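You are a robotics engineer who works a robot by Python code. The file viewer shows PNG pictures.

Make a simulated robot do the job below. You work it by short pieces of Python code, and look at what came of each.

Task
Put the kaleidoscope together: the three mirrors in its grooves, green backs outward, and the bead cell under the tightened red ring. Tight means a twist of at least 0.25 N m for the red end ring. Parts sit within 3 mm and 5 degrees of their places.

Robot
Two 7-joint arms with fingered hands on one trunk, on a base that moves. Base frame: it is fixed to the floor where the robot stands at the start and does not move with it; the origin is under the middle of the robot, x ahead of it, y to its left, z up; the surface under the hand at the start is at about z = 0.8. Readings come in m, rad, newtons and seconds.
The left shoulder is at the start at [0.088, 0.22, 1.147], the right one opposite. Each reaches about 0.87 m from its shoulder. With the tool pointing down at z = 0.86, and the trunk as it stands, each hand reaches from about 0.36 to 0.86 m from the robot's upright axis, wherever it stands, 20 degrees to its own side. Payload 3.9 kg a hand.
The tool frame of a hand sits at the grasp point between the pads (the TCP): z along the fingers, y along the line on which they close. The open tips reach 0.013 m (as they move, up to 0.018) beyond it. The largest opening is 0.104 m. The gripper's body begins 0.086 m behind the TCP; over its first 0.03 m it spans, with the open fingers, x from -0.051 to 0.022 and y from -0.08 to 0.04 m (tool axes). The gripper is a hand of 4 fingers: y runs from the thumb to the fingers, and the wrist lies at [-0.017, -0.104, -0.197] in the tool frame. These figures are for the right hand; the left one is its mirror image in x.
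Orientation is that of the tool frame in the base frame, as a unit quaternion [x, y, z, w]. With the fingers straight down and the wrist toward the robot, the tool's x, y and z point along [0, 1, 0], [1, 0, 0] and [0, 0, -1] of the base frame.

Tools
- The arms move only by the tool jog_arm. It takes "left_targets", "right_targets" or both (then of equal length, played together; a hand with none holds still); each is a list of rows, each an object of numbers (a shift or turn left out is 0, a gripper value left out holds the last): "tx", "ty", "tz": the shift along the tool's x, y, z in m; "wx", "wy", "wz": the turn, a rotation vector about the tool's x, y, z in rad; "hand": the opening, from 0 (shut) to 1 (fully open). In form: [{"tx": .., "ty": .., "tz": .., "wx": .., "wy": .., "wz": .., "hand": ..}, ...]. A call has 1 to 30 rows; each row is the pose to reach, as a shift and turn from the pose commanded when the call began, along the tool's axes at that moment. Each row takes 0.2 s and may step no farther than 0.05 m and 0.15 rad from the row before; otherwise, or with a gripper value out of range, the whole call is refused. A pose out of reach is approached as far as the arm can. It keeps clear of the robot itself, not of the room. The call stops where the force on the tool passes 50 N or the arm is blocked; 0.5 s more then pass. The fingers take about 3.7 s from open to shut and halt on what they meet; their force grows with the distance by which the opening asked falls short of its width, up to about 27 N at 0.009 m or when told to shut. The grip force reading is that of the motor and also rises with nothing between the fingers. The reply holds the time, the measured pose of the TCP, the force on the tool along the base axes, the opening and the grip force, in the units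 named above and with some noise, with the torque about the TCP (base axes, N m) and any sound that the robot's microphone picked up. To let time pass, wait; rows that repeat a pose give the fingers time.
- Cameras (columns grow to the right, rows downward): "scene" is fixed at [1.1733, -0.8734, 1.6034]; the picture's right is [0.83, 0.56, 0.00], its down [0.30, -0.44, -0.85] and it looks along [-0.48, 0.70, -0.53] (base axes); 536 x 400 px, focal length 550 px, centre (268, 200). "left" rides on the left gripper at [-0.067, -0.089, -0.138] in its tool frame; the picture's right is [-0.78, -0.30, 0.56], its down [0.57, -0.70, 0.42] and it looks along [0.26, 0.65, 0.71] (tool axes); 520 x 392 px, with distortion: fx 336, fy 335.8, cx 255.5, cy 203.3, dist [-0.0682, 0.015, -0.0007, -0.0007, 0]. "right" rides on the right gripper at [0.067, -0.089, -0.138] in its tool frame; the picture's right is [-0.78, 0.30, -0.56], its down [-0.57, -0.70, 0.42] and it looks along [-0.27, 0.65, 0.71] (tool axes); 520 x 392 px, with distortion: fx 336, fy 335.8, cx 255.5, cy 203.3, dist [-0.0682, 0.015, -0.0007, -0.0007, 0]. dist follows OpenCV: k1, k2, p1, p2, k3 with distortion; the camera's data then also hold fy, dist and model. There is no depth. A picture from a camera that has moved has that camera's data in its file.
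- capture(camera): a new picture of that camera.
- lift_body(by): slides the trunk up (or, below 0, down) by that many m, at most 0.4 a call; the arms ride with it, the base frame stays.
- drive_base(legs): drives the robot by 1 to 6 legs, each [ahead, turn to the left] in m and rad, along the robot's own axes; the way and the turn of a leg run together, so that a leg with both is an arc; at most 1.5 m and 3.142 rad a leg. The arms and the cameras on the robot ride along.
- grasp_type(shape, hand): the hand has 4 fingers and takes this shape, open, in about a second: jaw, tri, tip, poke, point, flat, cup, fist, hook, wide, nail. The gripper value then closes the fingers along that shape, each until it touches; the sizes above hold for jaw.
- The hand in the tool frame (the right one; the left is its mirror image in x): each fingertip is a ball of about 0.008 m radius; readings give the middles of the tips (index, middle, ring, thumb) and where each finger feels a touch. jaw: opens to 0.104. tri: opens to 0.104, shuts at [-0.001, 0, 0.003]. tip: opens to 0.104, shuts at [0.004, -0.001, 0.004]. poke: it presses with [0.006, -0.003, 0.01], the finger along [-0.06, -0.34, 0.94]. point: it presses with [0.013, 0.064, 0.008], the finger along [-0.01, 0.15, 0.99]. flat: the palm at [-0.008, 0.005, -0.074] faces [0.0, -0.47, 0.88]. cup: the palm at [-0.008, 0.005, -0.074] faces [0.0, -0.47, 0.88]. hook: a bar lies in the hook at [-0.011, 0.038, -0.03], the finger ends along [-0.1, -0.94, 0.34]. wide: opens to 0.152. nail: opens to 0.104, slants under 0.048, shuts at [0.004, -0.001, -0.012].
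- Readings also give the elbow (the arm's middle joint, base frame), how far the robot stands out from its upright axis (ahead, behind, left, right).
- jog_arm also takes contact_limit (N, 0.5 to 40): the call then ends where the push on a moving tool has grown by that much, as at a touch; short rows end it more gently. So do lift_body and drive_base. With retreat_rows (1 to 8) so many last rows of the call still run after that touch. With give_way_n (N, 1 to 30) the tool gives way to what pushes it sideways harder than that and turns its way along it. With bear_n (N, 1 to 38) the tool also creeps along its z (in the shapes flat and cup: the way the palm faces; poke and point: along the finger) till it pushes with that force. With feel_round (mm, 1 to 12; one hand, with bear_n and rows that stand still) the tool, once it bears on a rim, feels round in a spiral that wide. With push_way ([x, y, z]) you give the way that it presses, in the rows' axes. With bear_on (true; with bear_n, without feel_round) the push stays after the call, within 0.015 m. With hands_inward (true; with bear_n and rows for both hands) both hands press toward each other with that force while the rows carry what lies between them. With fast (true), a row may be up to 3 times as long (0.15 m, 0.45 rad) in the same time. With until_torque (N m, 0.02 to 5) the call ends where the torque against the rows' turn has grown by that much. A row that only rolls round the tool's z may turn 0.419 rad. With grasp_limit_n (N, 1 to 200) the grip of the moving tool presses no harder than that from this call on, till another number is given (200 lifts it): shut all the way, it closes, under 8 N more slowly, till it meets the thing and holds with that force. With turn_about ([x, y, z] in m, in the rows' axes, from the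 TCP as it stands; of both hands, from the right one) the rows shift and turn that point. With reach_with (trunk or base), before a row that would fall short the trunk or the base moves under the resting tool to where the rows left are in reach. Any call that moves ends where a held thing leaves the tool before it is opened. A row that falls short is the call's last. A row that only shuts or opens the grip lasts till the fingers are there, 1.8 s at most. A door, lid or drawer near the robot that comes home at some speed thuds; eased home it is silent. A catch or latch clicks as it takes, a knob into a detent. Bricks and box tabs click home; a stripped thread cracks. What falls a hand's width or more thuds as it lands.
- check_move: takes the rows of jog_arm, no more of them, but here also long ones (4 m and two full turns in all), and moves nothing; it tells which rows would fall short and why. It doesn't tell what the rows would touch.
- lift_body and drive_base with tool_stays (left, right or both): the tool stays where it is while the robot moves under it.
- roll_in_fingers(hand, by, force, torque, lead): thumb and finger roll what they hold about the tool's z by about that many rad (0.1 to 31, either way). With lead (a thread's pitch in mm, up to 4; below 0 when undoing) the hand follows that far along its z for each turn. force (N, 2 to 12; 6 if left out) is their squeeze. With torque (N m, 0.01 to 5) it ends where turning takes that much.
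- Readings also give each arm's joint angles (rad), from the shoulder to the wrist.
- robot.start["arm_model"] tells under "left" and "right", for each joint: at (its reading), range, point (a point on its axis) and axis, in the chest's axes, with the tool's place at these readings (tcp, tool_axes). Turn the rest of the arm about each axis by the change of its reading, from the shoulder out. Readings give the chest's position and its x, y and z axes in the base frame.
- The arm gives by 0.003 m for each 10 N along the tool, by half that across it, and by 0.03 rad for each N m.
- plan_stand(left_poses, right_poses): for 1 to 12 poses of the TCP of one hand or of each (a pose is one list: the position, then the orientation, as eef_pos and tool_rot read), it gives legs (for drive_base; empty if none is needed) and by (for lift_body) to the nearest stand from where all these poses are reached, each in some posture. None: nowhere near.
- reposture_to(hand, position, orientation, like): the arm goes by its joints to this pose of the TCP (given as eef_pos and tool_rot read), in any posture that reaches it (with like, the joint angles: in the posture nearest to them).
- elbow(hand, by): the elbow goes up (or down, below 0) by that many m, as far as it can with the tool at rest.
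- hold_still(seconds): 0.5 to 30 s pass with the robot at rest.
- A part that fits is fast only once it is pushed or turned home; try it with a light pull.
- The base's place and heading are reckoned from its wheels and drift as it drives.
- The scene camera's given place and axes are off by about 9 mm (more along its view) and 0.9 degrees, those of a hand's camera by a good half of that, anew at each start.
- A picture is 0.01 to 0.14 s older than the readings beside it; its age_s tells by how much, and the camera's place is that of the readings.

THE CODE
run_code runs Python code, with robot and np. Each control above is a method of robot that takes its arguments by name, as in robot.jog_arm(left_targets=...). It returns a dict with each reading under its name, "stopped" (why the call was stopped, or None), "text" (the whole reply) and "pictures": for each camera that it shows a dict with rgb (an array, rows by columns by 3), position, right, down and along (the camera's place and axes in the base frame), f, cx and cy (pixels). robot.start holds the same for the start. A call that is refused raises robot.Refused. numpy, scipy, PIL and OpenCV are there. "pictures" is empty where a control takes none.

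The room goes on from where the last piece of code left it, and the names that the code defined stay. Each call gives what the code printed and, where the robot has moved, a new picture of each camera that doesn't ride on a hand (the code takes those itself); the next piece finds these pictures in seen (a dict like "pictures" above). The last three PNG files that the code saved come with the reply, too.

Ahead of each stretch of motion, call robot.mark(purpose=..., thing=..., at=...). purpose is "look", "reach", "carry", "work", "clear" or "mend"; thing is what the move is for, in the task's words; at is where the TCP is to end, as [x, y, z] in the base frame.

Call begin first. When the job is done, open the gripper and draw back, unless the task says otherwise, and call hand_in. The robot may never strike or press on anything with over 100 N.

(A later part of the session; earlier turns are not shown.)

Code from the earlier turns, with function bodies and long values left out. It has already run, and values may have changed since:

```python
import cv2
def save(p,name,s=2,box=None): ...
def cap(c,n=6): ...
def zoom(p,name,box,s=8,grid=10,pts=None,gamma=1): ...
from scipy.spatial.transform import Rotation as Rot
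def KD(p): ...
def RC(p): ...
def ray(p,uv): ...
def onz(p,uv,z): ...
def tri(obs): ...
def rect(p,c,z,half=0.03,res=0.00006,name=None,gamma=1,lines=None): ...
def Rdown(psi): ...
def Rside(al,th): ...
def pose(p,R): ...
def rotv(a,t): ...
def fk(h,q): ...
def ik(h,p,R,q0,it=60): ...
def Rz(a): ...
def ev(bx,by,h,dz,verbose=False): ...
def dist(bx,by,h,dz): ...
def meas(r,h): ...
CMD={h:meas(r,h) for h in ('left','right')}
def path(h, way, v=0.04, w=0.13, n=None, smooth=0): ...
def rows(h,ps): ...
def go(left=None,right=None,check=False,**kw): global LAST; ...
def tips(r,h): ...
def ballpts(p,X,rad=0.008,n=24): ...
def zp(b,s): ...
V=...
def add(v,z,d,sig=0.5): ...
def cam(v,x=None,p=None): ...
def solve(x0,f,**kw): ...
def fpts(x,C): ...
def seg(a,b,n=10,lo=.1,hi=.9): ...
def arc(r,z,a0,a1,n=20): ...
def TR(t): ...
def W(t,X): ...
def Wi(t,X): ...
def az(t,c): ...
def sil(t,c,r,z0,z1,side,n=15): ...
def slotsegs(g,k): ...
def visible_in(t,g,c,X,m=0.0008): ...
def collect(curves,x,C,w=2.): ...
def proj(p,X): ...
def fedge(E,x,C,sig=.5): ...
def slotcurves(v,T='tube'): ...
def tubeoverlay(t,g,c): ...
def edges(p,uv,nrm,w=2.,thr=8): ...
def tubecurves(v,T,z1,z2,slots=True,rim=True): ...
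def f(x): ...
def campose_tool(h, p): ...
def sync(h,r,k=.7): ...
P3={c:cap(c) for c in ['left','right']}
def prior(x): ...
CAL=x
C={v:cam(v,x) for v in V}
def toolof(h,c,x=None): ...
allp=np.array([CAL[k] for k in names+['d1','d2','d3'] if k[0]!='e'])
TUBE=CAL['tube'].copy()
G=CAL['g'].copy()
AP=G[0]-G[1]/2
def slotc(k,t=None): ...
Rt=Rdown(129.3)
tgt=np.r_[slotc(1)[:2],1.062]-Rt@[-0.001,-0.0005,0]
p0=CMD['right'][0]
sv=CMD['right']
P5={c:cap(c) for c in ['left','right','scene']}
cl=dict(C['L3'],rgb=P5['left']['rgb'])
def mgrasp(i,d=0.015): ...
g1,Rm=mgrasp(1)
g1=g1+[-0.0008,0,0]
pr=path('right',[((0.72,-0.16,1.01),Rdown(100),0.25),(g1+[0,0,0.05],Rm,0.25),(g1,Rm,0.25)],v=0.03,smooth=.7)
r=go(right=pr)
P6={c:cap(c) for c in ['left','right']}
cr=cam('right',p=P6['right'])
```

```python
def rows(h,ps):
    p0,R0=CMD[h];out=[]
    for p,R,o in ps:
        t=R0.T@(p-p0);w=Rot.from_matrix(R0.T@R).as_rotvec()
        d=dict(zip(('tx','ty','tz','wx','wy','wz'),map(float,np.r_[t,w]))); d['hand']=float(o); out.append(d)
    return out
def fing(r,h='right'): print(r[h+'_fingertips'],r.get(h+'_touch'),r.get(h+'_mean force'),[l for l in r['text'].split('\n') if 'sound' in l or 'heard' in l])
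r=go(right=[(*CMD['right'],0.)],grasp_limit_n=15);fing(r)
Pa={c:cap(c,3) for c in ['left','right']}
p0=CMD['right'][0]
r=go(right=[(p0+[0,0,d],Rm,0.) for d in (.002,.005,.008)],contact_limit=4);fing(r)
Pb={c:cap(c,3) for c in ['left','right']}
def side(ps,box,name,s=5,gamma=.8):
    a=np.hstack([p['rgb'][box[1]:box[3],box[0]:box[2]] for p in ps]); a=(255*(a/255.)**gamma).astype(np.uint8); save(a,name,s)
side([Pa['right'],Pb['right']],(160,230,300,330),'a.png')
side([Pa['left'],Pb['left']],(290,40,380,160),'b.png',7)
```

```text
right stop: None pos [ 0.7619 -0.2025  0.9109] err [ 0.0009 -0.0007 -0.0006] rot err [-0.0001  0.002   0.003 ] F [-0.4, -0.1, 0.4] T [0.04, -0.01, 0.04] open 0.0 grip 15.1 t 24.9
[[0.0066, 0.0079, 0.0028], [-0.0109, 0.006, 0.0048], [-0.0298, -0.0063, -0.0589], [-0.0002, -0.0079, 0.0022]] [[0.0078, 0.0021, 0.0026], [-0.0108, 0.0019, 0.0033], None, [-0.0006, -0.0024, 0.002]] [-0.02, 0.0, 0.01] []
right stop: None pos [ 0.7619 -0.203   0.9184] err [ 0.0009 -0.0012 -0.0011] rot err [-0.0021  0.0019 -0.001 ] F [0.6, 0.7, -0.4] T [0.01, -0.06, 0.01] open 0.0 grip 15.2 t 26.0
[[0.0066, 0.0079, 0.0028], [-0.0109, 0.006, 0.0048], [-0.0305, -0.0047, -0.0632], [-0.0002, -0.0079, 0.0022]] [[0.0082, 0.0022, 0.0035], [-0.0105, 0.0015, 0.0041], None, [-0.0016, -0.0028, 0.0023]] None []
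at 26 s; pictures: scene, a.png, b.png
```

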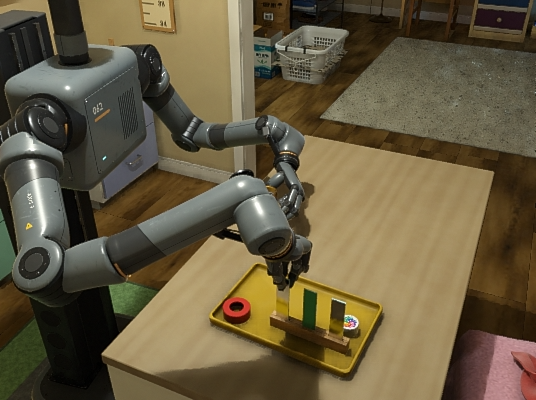

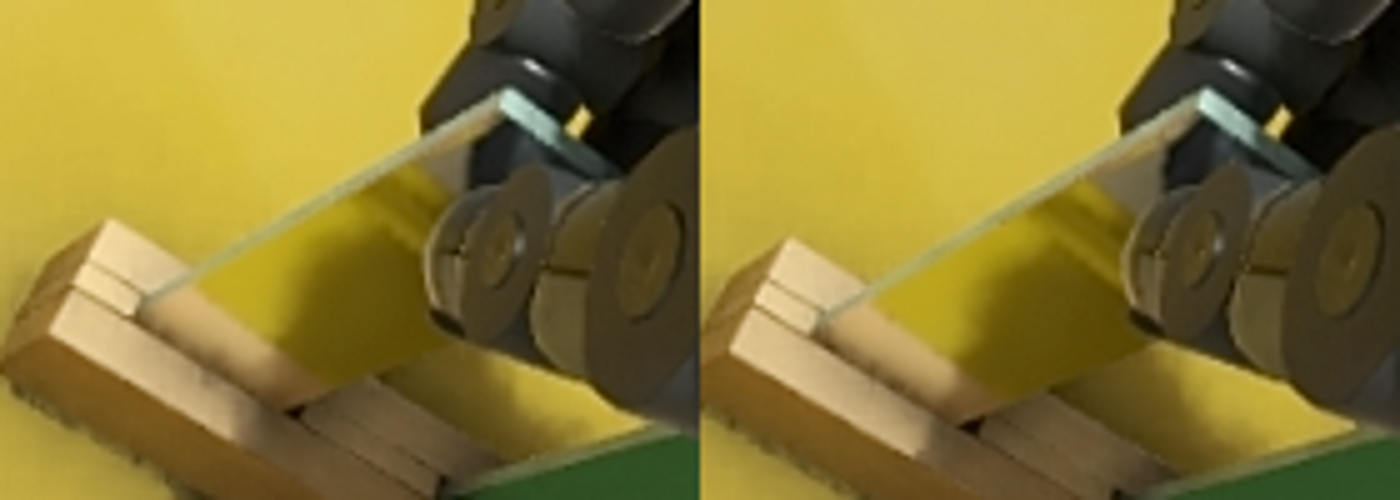

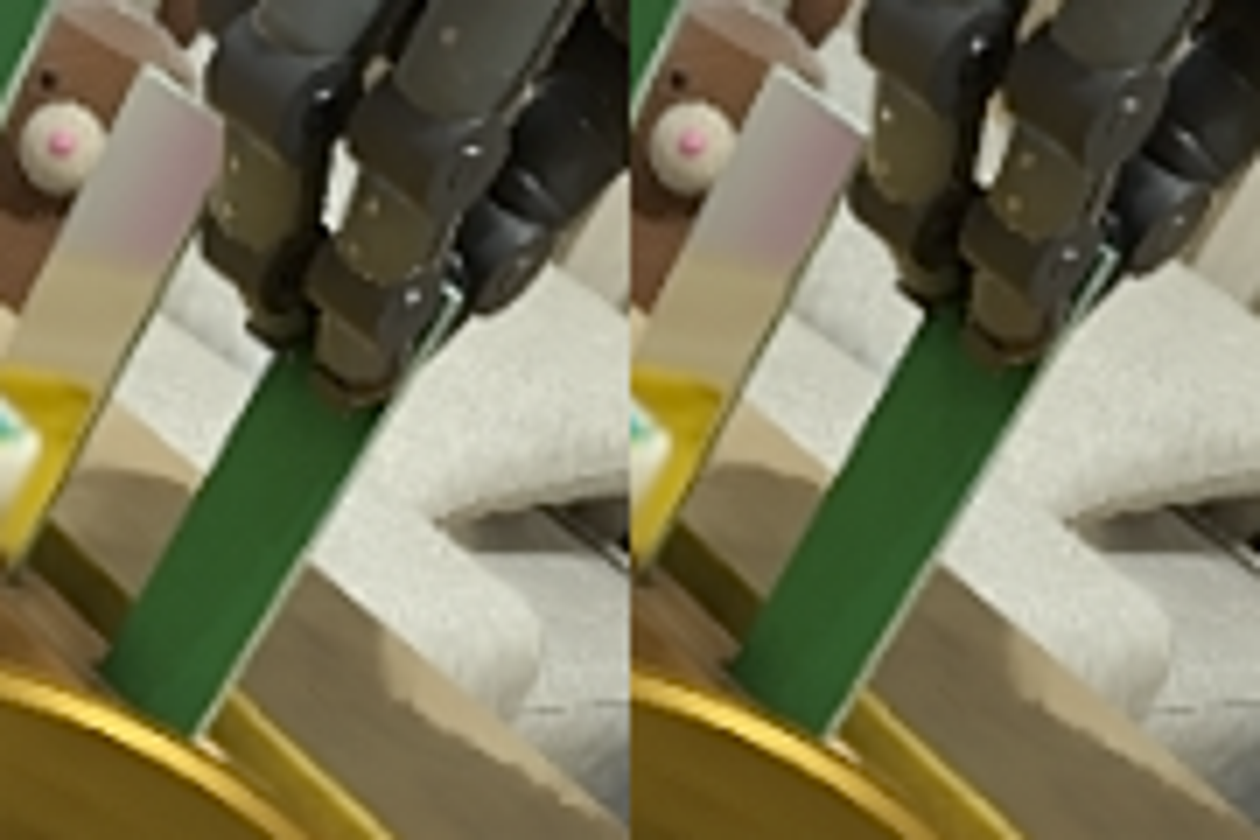

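```python
robot.mark(purpose='carry',thing='first mirror',at=tgt.tolist())
p0=CMD['right'][0]
r=go(right=[(p0+[0,0,d],Rm,0.) for d in np.arange(1,7)*.005],contact_limit=3);fing(r)
Pc={c:cap(c,3) for c in ['left','right']};Rc=r
side([Pb['right'],Pc['right']],(160,230,300,330),'a.png')
side([Pb['left'],Pc['left']],(290,20,390,160),'b.png',7)
```

```text
right stop: None pos [ 0.7609 -0.2024  0.9477] err [-0.0001 -0.0006 -0.0018] rot err [-0.0021  0.0019 -0.007 ] F [1.1, 0.2, 0.2] T [-0.01, 0.02, 0.01] open 0.0 grip 15.5 t 27.7
[[0.0066, 0.0079, 0.0028], [-0.0109, 0.006, 0.0048], [-0.0305, -0.0047, -0.0632], [-0.0002, -0.0079, 0.0022]] [[0.0078, 0.0017, 0.0031], [-0.0104, 0.0008, 0.005], None, [-0.001, -0.0017, 0.0026]] None []
at 28 s; pictures: scene, a.png, b.png
```

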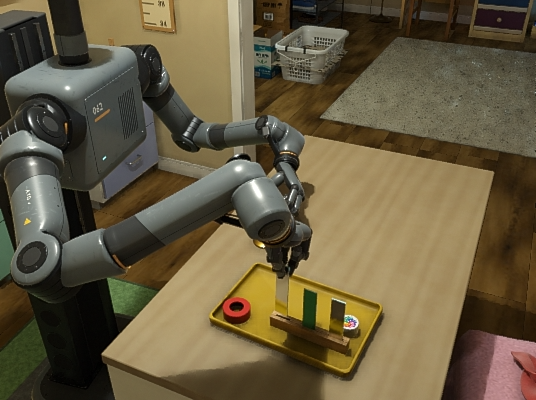

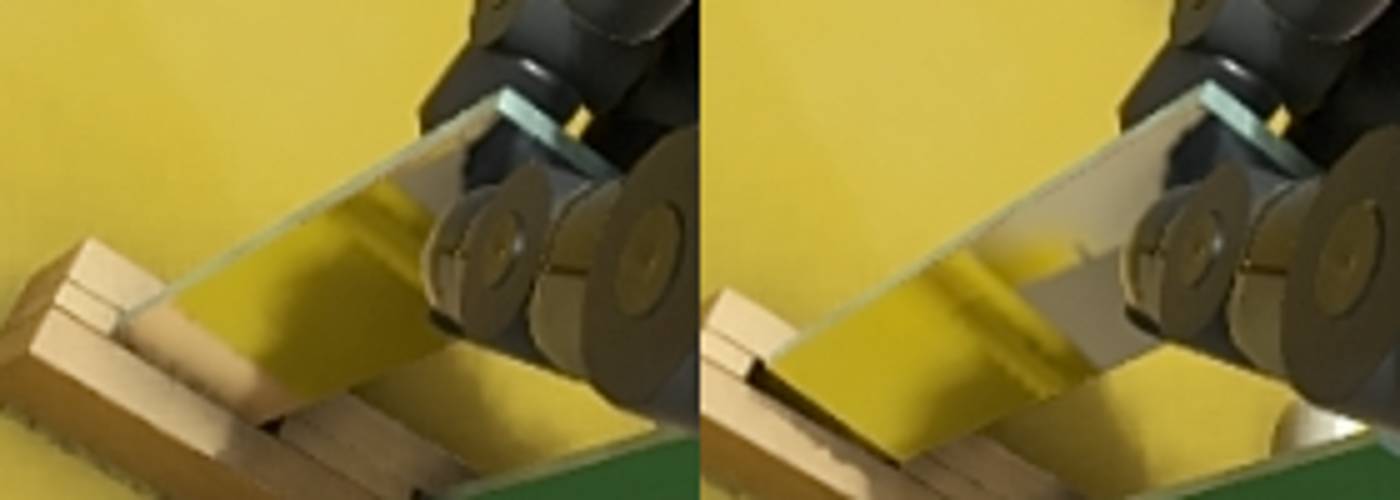

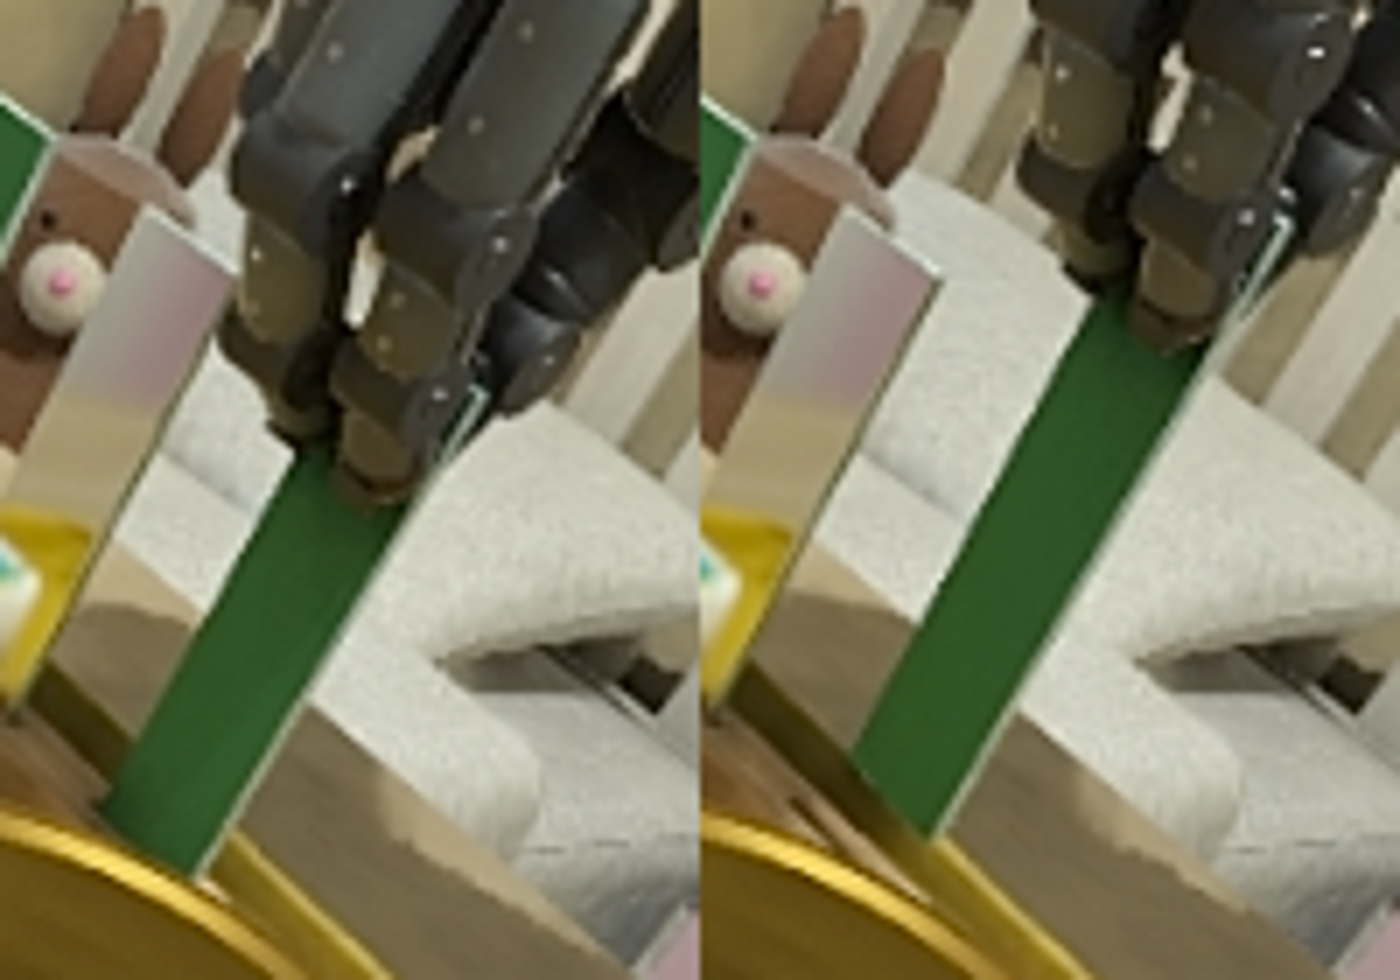

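```python
MD=np.array([0.027,0.003,0.112])
def mloc(d,sx,sy,s): return np.array([sx*d[0]/2,sy*d[1]/2,-s*d[2]])  # s=0 bottom, 1 top
def mW(m,tool,X): return (np.array(X)@Rot.from_rotvec(m[3:]).as_matrix().T+m[:3])@tool[1].T+tool[0]
def pert(c,n):
    q=dict(c); q['position']=c['position']+n[:3]; q['right'],q['down'],q['along']=RC(c)@Rot.from_rotvec(n[3:]).as_matrix().T; return q
CL=C['L3']
cl=dict(CL,rgb=Pc['left']['rgb']);cr=cam('right',p=Pc['right'])
zr=lambda X,Y:zp((160,230),5)(X-700,Y); zl=lambda X,Y:zp((290,20),7)(X-700,Y)
ob=[('r',(1,0,1),zr(1204,90)),('r',(1,-1,0),zr(762,367)),('r',(-1,-1,0),zr(901,463)),('l',(1,0,1),zl(1291,222)),('l',(1,1,0),zl(930,841)),('l',(-1,1,0),zl(852,765))]
def fm(x):
    c={'r':pert(cr,x['n']),'l':cl}; tool=toolof('right',c['r'])
    return np.concatenate([(proj(c[v],mW(x['m'],tool,mloc(x['d'],*k)))-u)/.4 for v,k,u in ob]+[x['n']/([.0006]*3+[.0012]*3),(x['d']-MD)/[.0003,.0001,.01]])
xm,sd,s=solve(dict(m=[0,0,.1,0,0,0],d=MD,n=np.zeros(6)),fm);print(xm,sd,s.cost,np.degrees(xm['m'][3:]))
print(mW(xm['m'],(np.zeros(3),np.eye(3)),mloc(xm['d'],0,0,1)))
def moverlay(m,d,tool,c):
    X=[seg(mloc(d,a,b,0),mloc(d,a,b,1),25,0,1) for a in(1,-1) for b in(1,-1)]+[seg(mloc(d,1,b,s),mloc(d,-1,b,s),7,0,1) for b in(1,-1) for s in(0,1)]
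    return proj(c,mW(m,tool,np.vstack(X)))
c2=pert(cr,xm['n']);tool=toolof('right',c2)
zoom(cr,'a.png',(160,235,290,330),9,pts=moverlay(xm['m'],xm['d'],tool,c2))
zoom(cl,'b.png',(300,40,385,150),9,pts=moverlay(xm['m'],xm['d'],tool,cl))
c5=cam('right',p=P5['right'])
zoom(c5,'c.png',(90,280,215,380),9,gamma=.8,pts=tubeoverlay(TUBE,G,c5))
```

```text
{'m': array([ 0.0001, -0.0043,  0.1038,  0.0336, -0.0014,  0.0826]), 'd': array([0.0268, 0.003 , 0.1164]), 'n': array([-0.0003, -0.0002,  0.0001, -0.0003,  0.0006, -0.    ])} {'m': array([0.0003, 0.0003, 0.0006, 0.0039, 0.0029, 0.0154]), 'd': array([0.0002, 0.0001, 0.0005]), 'n': array([0.0005, 0.0006, 0.0005, 0.0012, 0.0011, 0.0012])} 5.629493487271567 [ 1.9229 -0.08    4.7354]
[ 0.0001 -0.0004 -0.0125]
at 28 s; pictures: a.png, b.png, c.png
```

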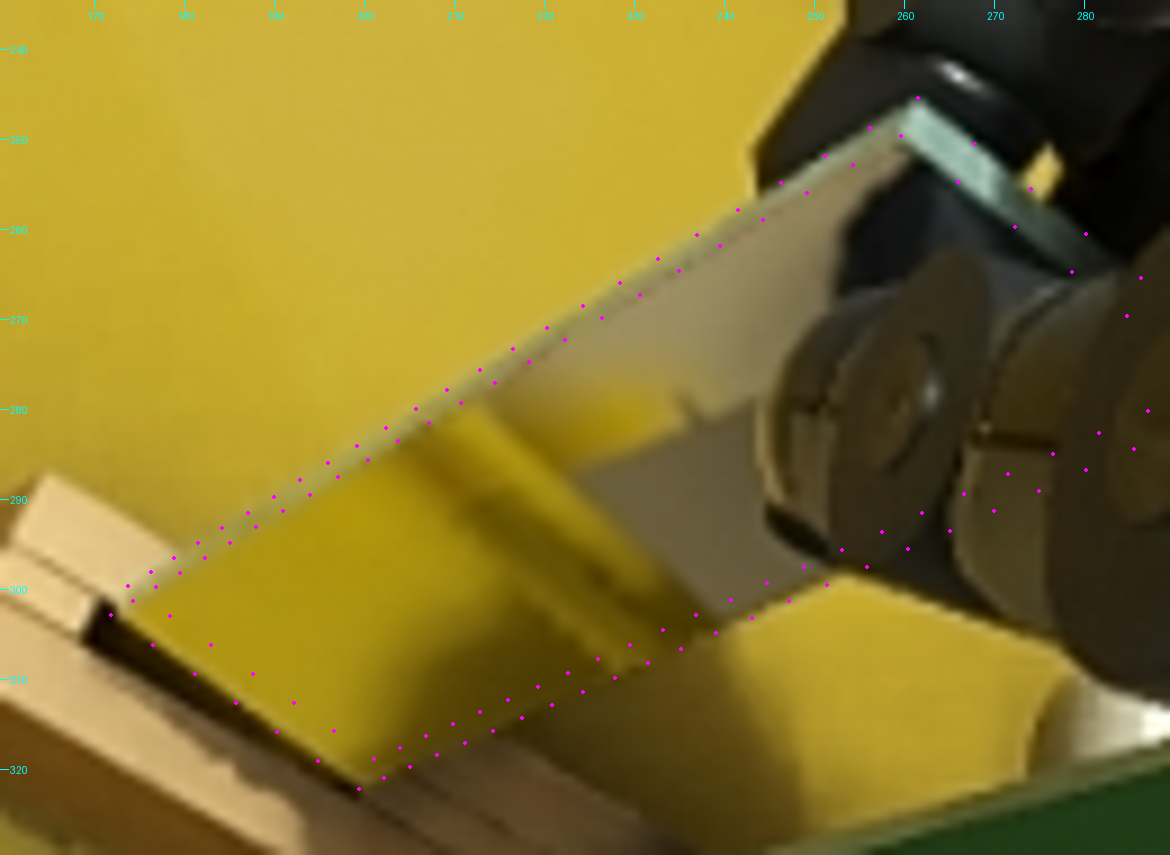

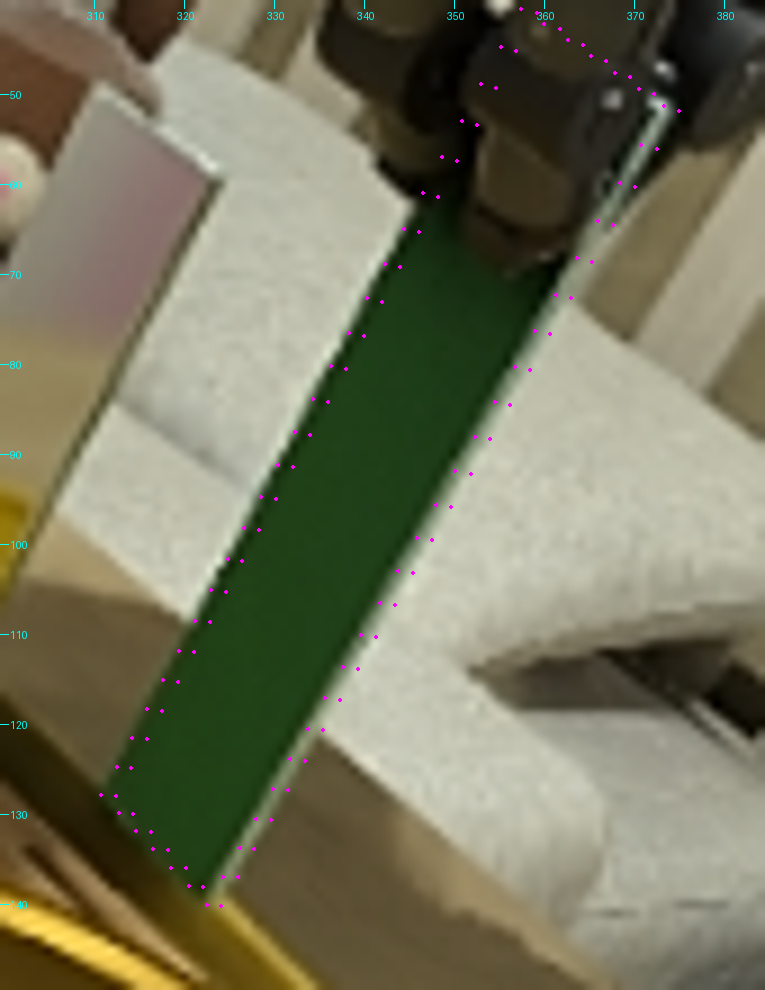

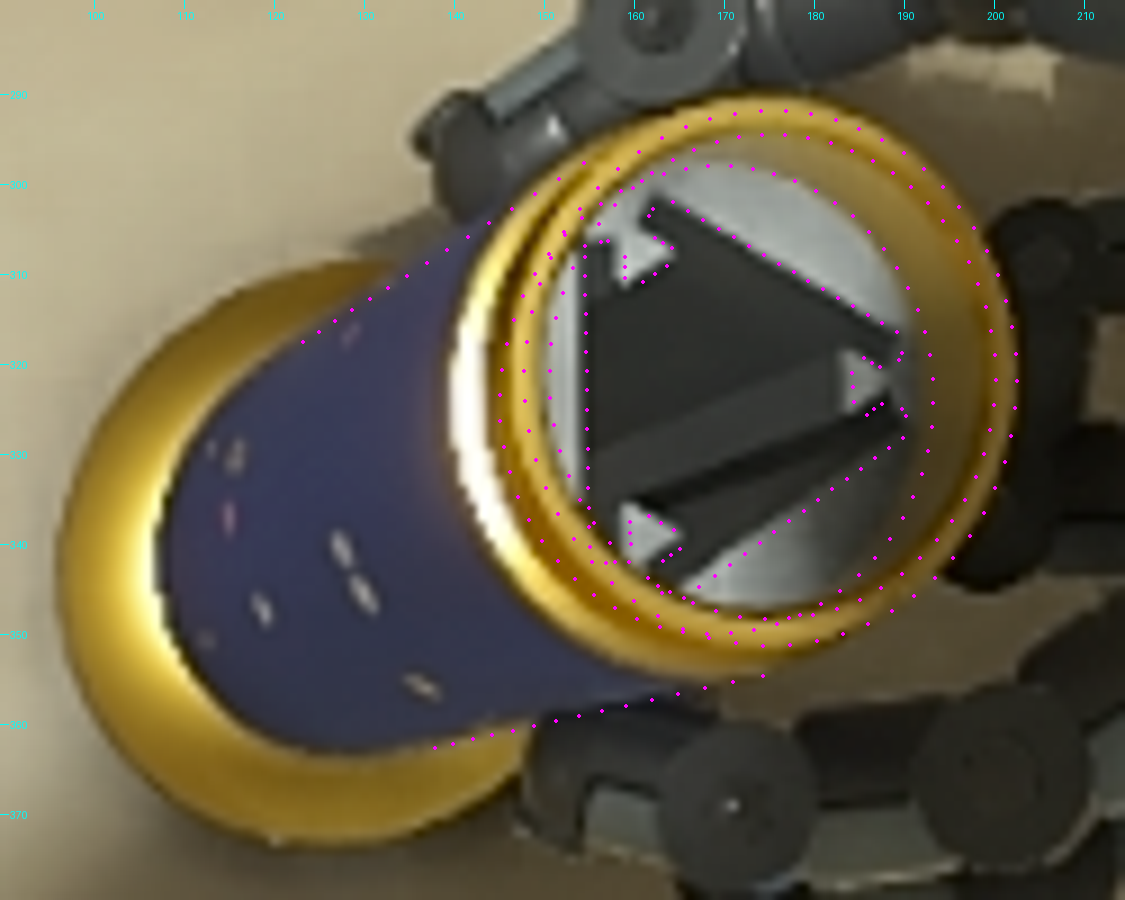

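```python
MD=np.array([0.0269,0.003,0.1162])
def slotframe(k,flip,h,t=None):
    t=TUBE if t is None else t
    return W(t,Rz(k*2*np.pi/3)@[AP,0,h]),TR(t)@Rdown(120*k+(180 if flip else 0))
def tool_for(m,k,flip,h,t=None):
    pm,Rw=slotframe(k,flip,h,t); R=Rw@Rot.from_rotvec(m[3:]).as_matrix().T; return pm-R@m[:3],R
M=xm['m'].copy()
tp,tR=tool_for(M,1,False,0.022);print(tp)
p0=CMD['right'][0]
pr=path('right',[(p0+[-0.005,0.005,0.03],Rm),((0.68,-0.105,1.06),Rdown(112)),(tp+[0.015,-0.017,0.014],tR),(tp,tR)],v=0.025,smooth=1)
robot.mark(purpose='carry',thing='first mirror',at=tp.tolist())
r=go(right=pr);fing(r);R7=r
P7={c:cap(c) for c in ['left','right']}
cl=dict(CL,rgb=P7['left']['rgb']);cr=cam('right',p=P7['right']);tool=toolof('right',cr)
zoom(cr,'a.png',(130,235,290,365),8,gamma=.8,pts=np.r_[moverlay(M,MD,tool,cr),tubeoverlay(TUBE,G,cr)])
zoom(cl,'b.png',(230,0,450,240),5,gamma=.8,pts=moverlay(M,MD,tool,cl))
```

```text
[0.5656 0.0264 1.0541]
right stop: None pos [0.5665 0.0267 1.0533] err [ 0.0009  0.0003 -0.0008] rot err [-0.0012  0.0054 -0.0015] F [0.0, 0.9, 0.7] T [0.04, 0.0, 0.01] open 0.0 grip 15.6 t 31.2
[[0.0073, 0.0081, 0.0035], [-0.0113, 0.0045, 0.0027], [-0.0296, -0.0039, -0.0643], [-0.0002, -0.0079, 0.0022]] [[0.008, 0.0016, 0.0031], [-0.0102, 0.0004, 0.0032], None, [-0.001, -0.002, 0.0032]] None []
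at 31 s; pictures: scene, a.png, b.png
```

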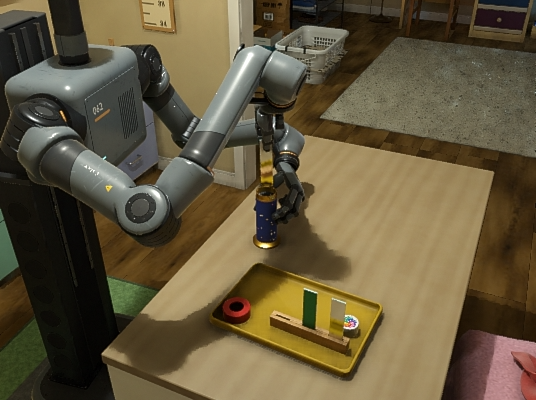

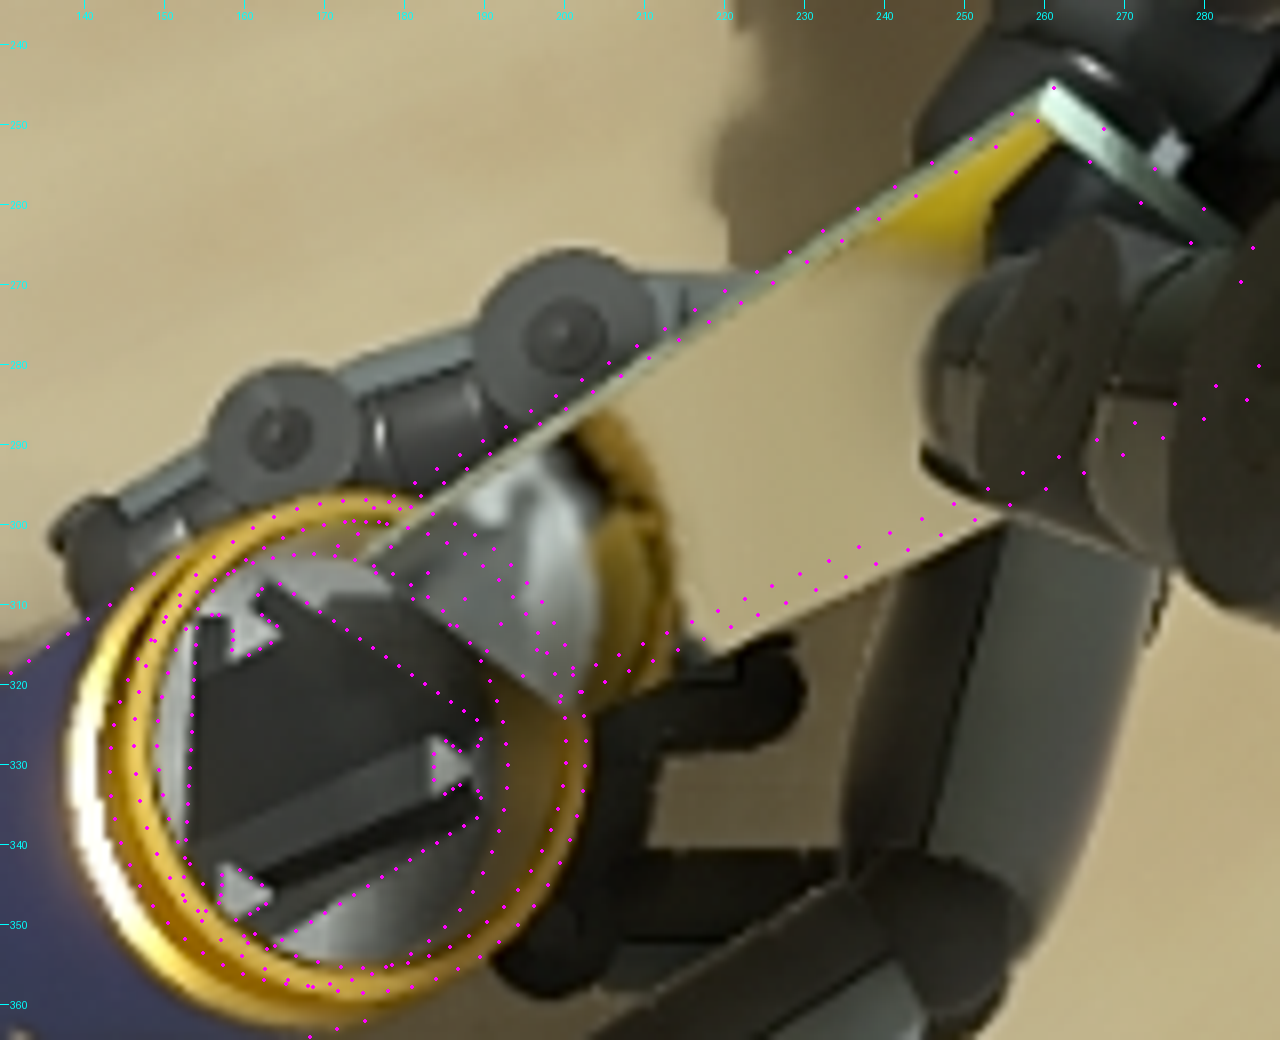

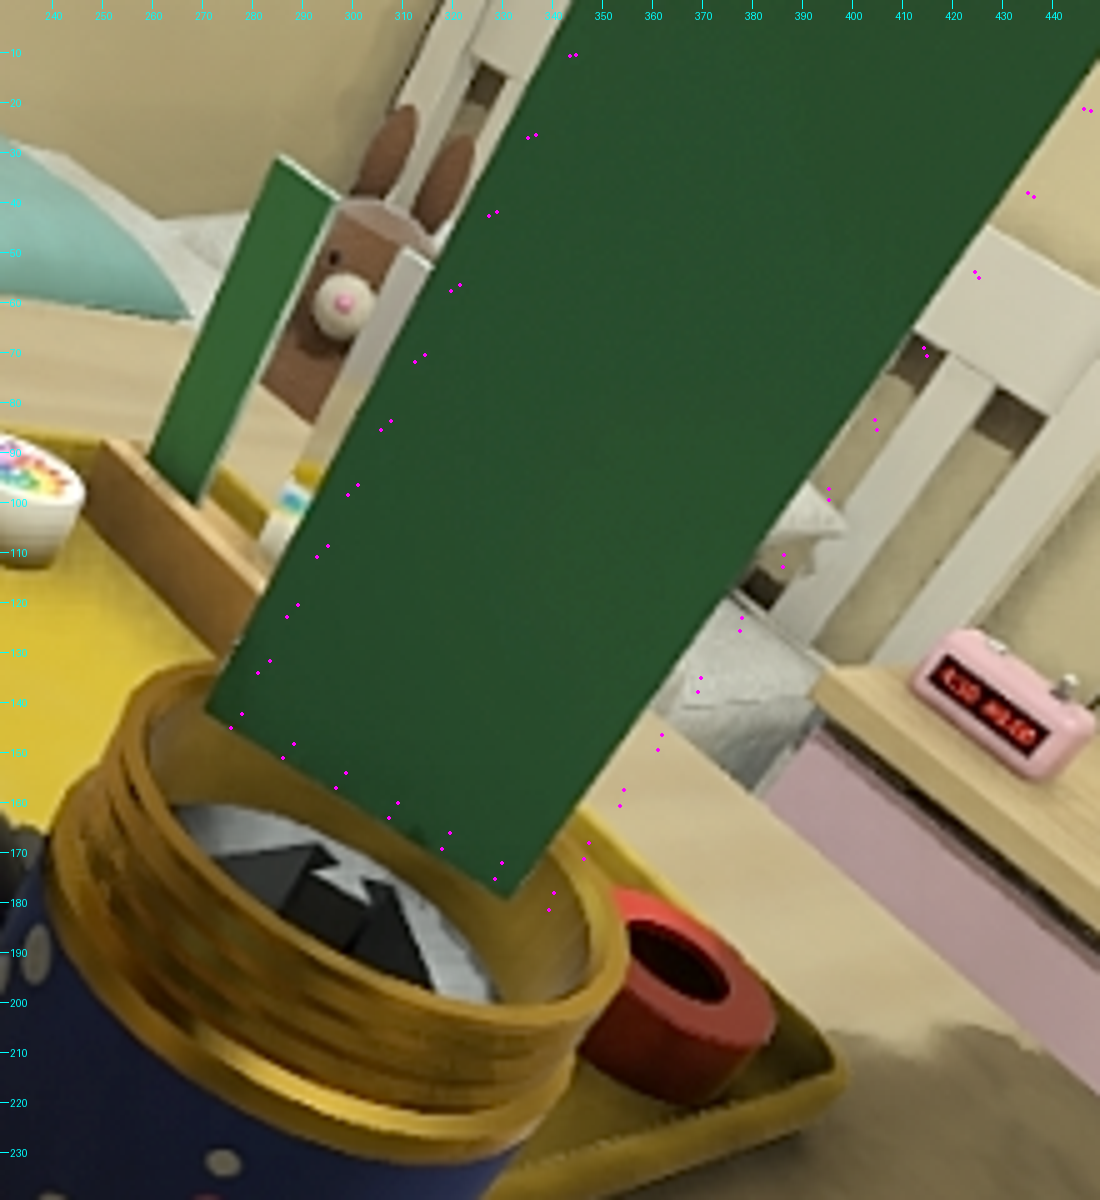

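```python
def tubecurves(v,T,z1,z2,slots=True,rim=True,outer=None):
    cu=slotcurves(v,T) if slots else []
    if rim: cu.append((v,lambda x,c:W(x[T],arc(x['g'][4],x['g'][6],az(x[T],c)-45,az(x[T],c)+45,16))))
    if outer: cu.append((v,lambda x,c:W(x[T],arc(x['g'][7],x['g'][6],az(x[T],c)+outer[0],az(x[T],c)+outer[1],24))))
    if z1: cu.append((v,lambda x,c:sil(x[T],c,x['g'][5],*z1,1)))
    if z2: cu.append((v,lambda x,c:sil(x[T],c,x['g'][5],*z2,-1)))
    return cu
V['L5']=('left',dict(P3['left'],rgb=P5['left']['rgb']),0);V['R5']=('right',P5['right'],0)
add('L5',zp((200,20),5),dict(m3b=(429,53),m3a=(487,96),cell=(168,367),rfp=(251,337)))
x=dict(CAL);x['nL5']=x['nL3'].copy();x['nR5']=np.zeros(6);x['tube2']=x['tube'].copy();x['g']=x['g'].copy();x['g'][7]=.0235
CUR=tubecurves('L0','tube',(-.1,-.03),(-.1,-.03),rim=False)+tubecurves('L2','tube',(-.06,-.008),(-.06,-.008),outer=(100,260))+tubecurves('R2','tube',(-.1,-.008),(-.1,-.008),False)+tubecurves('S','tube',(-.1,-.01),(-.1,-.01),False,False)
CUR+=tubecurves('L3','tube',(-.05,-.008),(-.06,-.008),outer=(100,260))+tubecurves('R3','tube',(-.105,-.05),(-.105,-.05),False,False)
CUR+=tubecurves('L5','tube2',(-.05,-.008),(-.06,-.008),outer=(100,260))+tubecurves('R5','tube2',(-.105,-.06),(-.105,-.06),rim=False,outer=(100,260))
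for v in('S','R0','R1','R2','L2','R3'): CUR.append((v,lambda x,c:x['ring']+arc(x['rr'][0],0,0,350,24)))
z5=zp((200,20),5);z6=zp((90,280),9)
D2=[('L5','d1',z5(150,872)),('L5','d2',z5(185,852)),('L5','d3',z5(372,1062)),('L5','d4',z5(357,1109)),('R5','e1',z6(342,551)),('R5','e2',z6(362,594)),('R5','e3',z6(424,686)),('R5','e7',z6(262,609)),('R5','e9',z6(229,516))]
def f2(x):
    C={v:cam(v,x) for v in('L5','R5')}
    return np.concatenate([f(x),(x['tube2']-x['tube'])/[.001,.001,.0003,.005,.005,.02],(x['nL5']-x['nL3'])/([.0002]*3+[.001]*3)]+[(proj(C[v],W(x['tube2'],Wi(x['tube'],x[k])))-u)/.5 for v,k,u in D2])
for w in (2.2,1.3):
    C={v:cam(v,x) for v in V}; E=collect(CUR,x,C,w); x,SD,s=solve(x,f2,loss='soft_l1',max_nfev=10)
print(s.cost,len(s.fun))
for k in ['left','right','nL3','nL5','nR5','tube','tube2','ring','cell','m2a','m2b','m3a','m3b']: print(k,x[k],SD[k])
print(x['g']*1000,np.degrees(x['tube2'][3:]))
CAL=x;C={v:cam(v,x) for v in V};TUBE=x['tube2'].copy();G=x['g'].copy();AP=G[0]-G[1]/2;CL=C['L5']
DOT={k:Wi(x['tube'],x[k]) for k in('d1','d2','d3','d4')}
zoom(C['R5'],'c.png',(90,280,215,380),9,gamma=.8,pts=tubeoverlay(TUBE,G,C['R5']))
zoom(CL,'a.png',(220,120,370,260),7,gamma=.7,pts=tubeoverlay(TUBE,G,CL))
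```

```text
91.10906752741772 1150
left [ 0.0047  0.0069  0.0016 -0.0002  0.0068 -0.005 ] [0.0008 0.0008 0.001  0.0015 0.0018 0.0016]
right [-0.0042 -0.0018 -0.0127 -0.0013 -0.0006 -0.0005] [0.0009 0.0008 0.0009 0.0018 0.0018 0.0016]
nL3 [ 0.0002 -0.0001  0.0004 -0.0004 -0.0001 -0.0005] [0.0004 0.0004 0.0004 0.0009 0.0008 0.0009]
nL5 [ 0.0002 -0.0001  0.0003 -0.0002 -0.0002 -0.0005] [0.0004 0.0004 0.0004 0.0009 0.0008 0.0009]
nR5 [ 0.0002  0.      0.0001  0.      0.0004 -0.    ] [0.0005 0.0005 0.0005 0.0011 0.0011 0.0012]
tube [0.5729 0.0171 0.9281 0.0001 0.     0.1633] [0.0005 0.0007 0.0008 0.0005 0.0005 0.0041]
tube2 [ 0.5724  0.0168  0.9281  0.001  -0.0007  0.161 ] [0.0005 0.0007 0.0008 0.0022 0.0016 0.0044]
ring [ 0.6674 -0.2264  0.8274] [0.0005 0.0006 0.0009]
cell [ 0.8725 -0.1388  0.8279] [0.001  0.0008 0.001 ]
m2a [ 0.8039 -0.198   0.9228] [0.0007 0.0007 0.0009]
m2b [ 0.831  -0.1948  0.9228] [0.0007 0.0007 0.0009]
m3a [ 0.8588 -0.1921  0.9228] [0.0007 0.0007 0.0009]
m3b [ 0.8857 -0.1895  0.9229] [0.0008 0.0007 0.0009]
[12.8903  3.7685 27.8049  9.3058 20.8788 24.7646 13.5974 23.683 ] [ 0.0571 -0.0421  9.2251]
at 31 s; pictures: c.png, a.png
```

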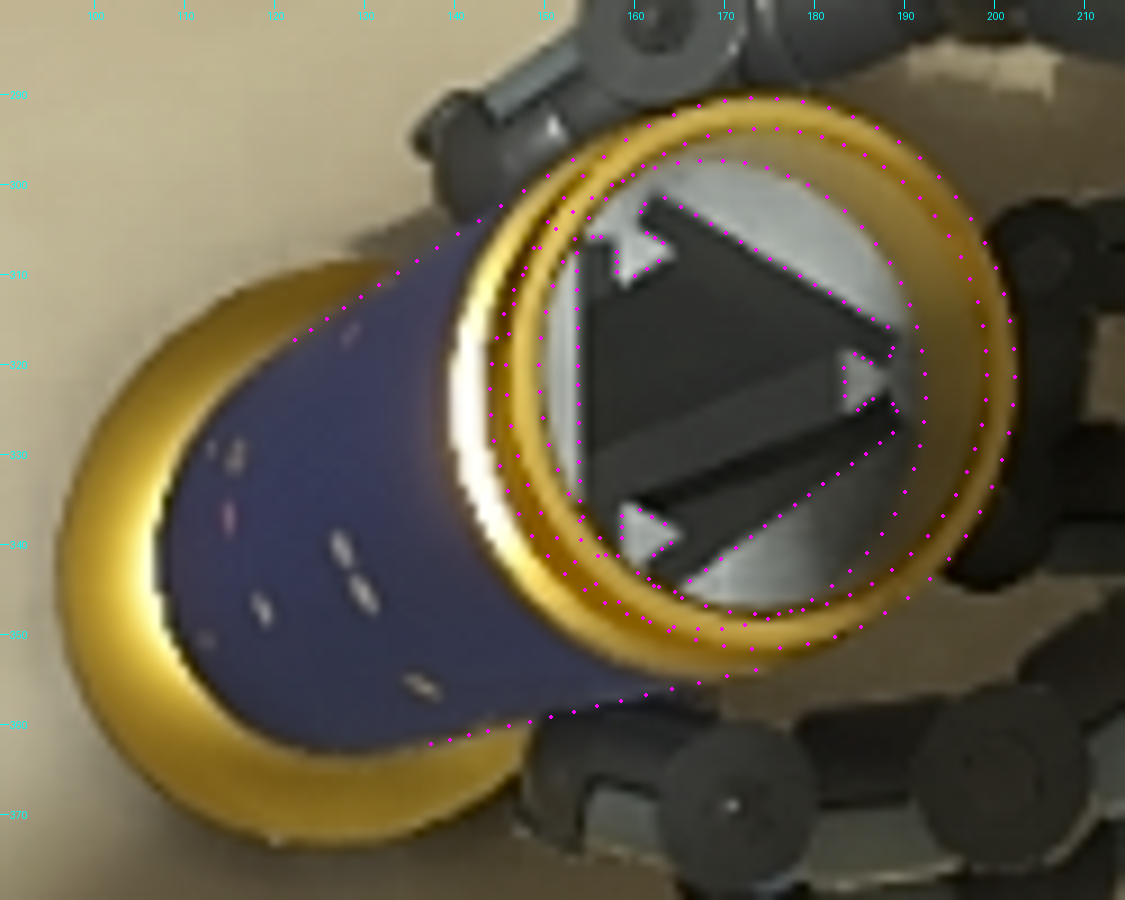

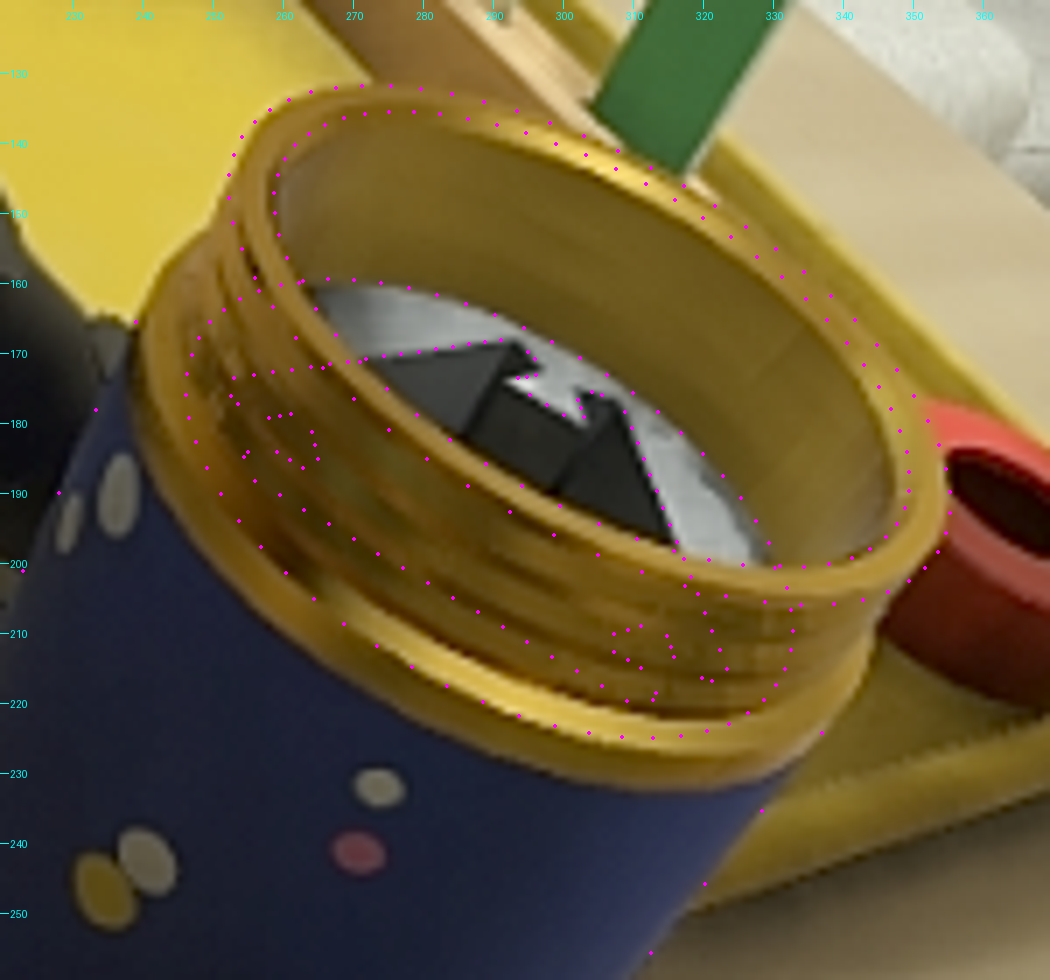

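```python
def mfit(P,M0,ob=(),k=1,flip=False,show=True,ws=(2.5,1.5,1.2),filled=(),sm=(.003,.003,.002,.04,.04,.06),ltube=True):
    cl0=dict(CL,rgb=P['left']['rgb']);cr0=cam('right',p=P['right'])
    def cams(x): return {'r':pert(cr0,x['n']),'l':pert(cl0,x['nl'])}
    def tl(x): return toolof('right',pert(cr0,x['n']))
    def fx(x):
        x=dict(x,g=G);c=cams(x);t=tl(x)
        e=[(proj(c[v],mW(x['m'],t,mloc(MD,*kk)))-u)/.35 for v,kk,u in ob]
        e+=[x['n']/([.0006]*3+[.0012]*3),x['nl']/([.0001]*3+[.0005]*3),(x['t']-TUBE)/[.0005,.0005,.0001,.003,.003,.004],(x['m']-M0)/sm]
        return np.concatenate(e+fedge(EE,x,c))
    x=dict(m=M0.copy(),n=np.zeros(6),nl=np.zeros(6),t=TUBE.copy());EE=[]
    if ob: x,sd,s=solve(x,fx)
    def free(x,c,X):
        hull=cv2.convexHull(proj(c,mW(x['m'],tl(x),np.array([mloc(MD,a,b,s_) for a in(1,-1) for b in(1,-1) for s_ in(0,.6)]))).astype(np.float32))
        return np.array([cv2.pointPolygonTest(hull,(float(u[0]),float(u[1])),True)<-3 for u in proj(c,X)])
    def mvis(x,c,X): return (Wi(x['t'],X)[:,2]>G[6])|(visible_in(x['t'],G,c,X,.0015)&(Wi(x['t'],X)[:,2]>0))
    for w in ws:
        c=cams(x);t=tl(x);cu=[]
        tc=tubecurves('r','t',(-.105,-.06),(-.105,-.06),slots=False,rim=False,outer=(100,260))+tubecurves('l','t',None,(-.06,-.008),slots=False,outer=(100,260))
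        for v in 'rl': tc+=[q for j,q in enumerate(slotcurves(v,'t')) if j//6 not in filled or j%6==5]
        for q in tc: cu.append((q[0],q[1],(lambda x,c,X,q=q:free(x,c,X)&(q[2](x,c,X) if len(q)>2 else True))))
        for v in 'rl':
            cm=Rot.from_rotvec(x['m'][3:]).as_matrix().T@(t[1].T@(c[v]['position']-t[0])-x['m'][:3]); sy=np.sign(cm[1])
            L_=lambda a,b,n:(v,lambda x,c:mW(x['m'],tl(x),seg(mloc(MD,*a),mloc(MD,*b),n,.08,.92)),mvis)
            cu.append(L_((1,sy,0),(-1,sy,0),10))
            for sx in(1,-1):
                wpx=0
                if sx*cm[0]>MD[0]/2:
                    u=proj(c[v],mW(x['m'],t,np.array([mloc(MD,sx,sy,0),mloc(MD,sx,sy,.2),mloc(MD,sx,-sy,0)]))); d=(u[1]-u[0])/np.linalg.norm(u[1]-u[0]); e_=u[2]-u[0]; wpx=abs(d[0]*e_[1]-d[1]*e_[0])
                if wpx<.4 or wpx>2*w+.3: cu.append(L_((sx,sy,0),(sx,sy,.55),16))
                if wpx>2*w+.3: cu.append(L_((sx,-sy,0),(sx,-sy,.55),16))
        EE=collect(cu,dict(x,g=G),c,w); x,sd,s=solve(x,fx,loss='soft_l1')
    c=cams(x);t=tl(x)
    ps,Rs=slotframe(k,flip,0,x['t']); b=Rs.T@(mW(x['m'],t,np.zeros(3))-ps); a=Rot.from_matrix(Rs.T@t[1]@Rot.from_rotvec(x['m'][3:]).as_matrix()).as_rotvec()
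    print('cost %.1f/%d'%(s.cost,len(s.fun)),'m',x['m'][:3]*1e3,np.degrees(x['m'][3:]),'n',x['n']*1e3,'dtube',(x['t']-TUBE)*1e3)
    print('bottom in slot frame (along,across,down) mm',b*1e3,'angles',np.degrees(a),'sd',sd['m'][:3]*1e3,np.degrees(sd['m'][3:]))
    if show:
        zoom(c['r'],'a.png',(135,235,290,350),8,gamma=.7,pts=np.r_[moverlay(x['m'],MD,t,c['r']),tubeoverlay(x['t'],G,c['r'])[:87]])
        zoom(c['l'],'b.png',(240,20,430,220),6,gamma=.7,pts=np.r_[moverlay(x['m'],MD,t,c['l']),tubeoverlay(x['t'],G,c['l'])[:87]])
    return x,t
zr=zp((130,235),8);zl=zp((230,0),5)
ob=[('r',(1,0,1),zr(1044,92)),('r',(1,-1,0),zr(355,568)),('r',(-1,-1,0),zr(566,715)),('l',(1,1,0),zl(509,900)),('l',(-1,1,0),zl(203,708))]
xf,tool=mfit(P7,M,ob)
```

```text
cost 23.5/267 m [ -2.7202  -4.7719 104.3259] [ 2.4935 -1.5007  6.5697] n [-0.2315 -0.3386 -0.262  -0.0387  0.5869 -0.1012] dtube [ 0.1563 -0.2197 -0.0165 -0.8422  0.8955  0.0586]
bottom in slot frame (along,across,down) mm [ -2.5182   0.7942 -20.8705] angles [ 0.4099 -0.9635  1.902 ] sd [0.1604 0.1869 0.4289] [0.1676 0.0896 0.5744]
at 31 s; pictures: a.png, b.png
```

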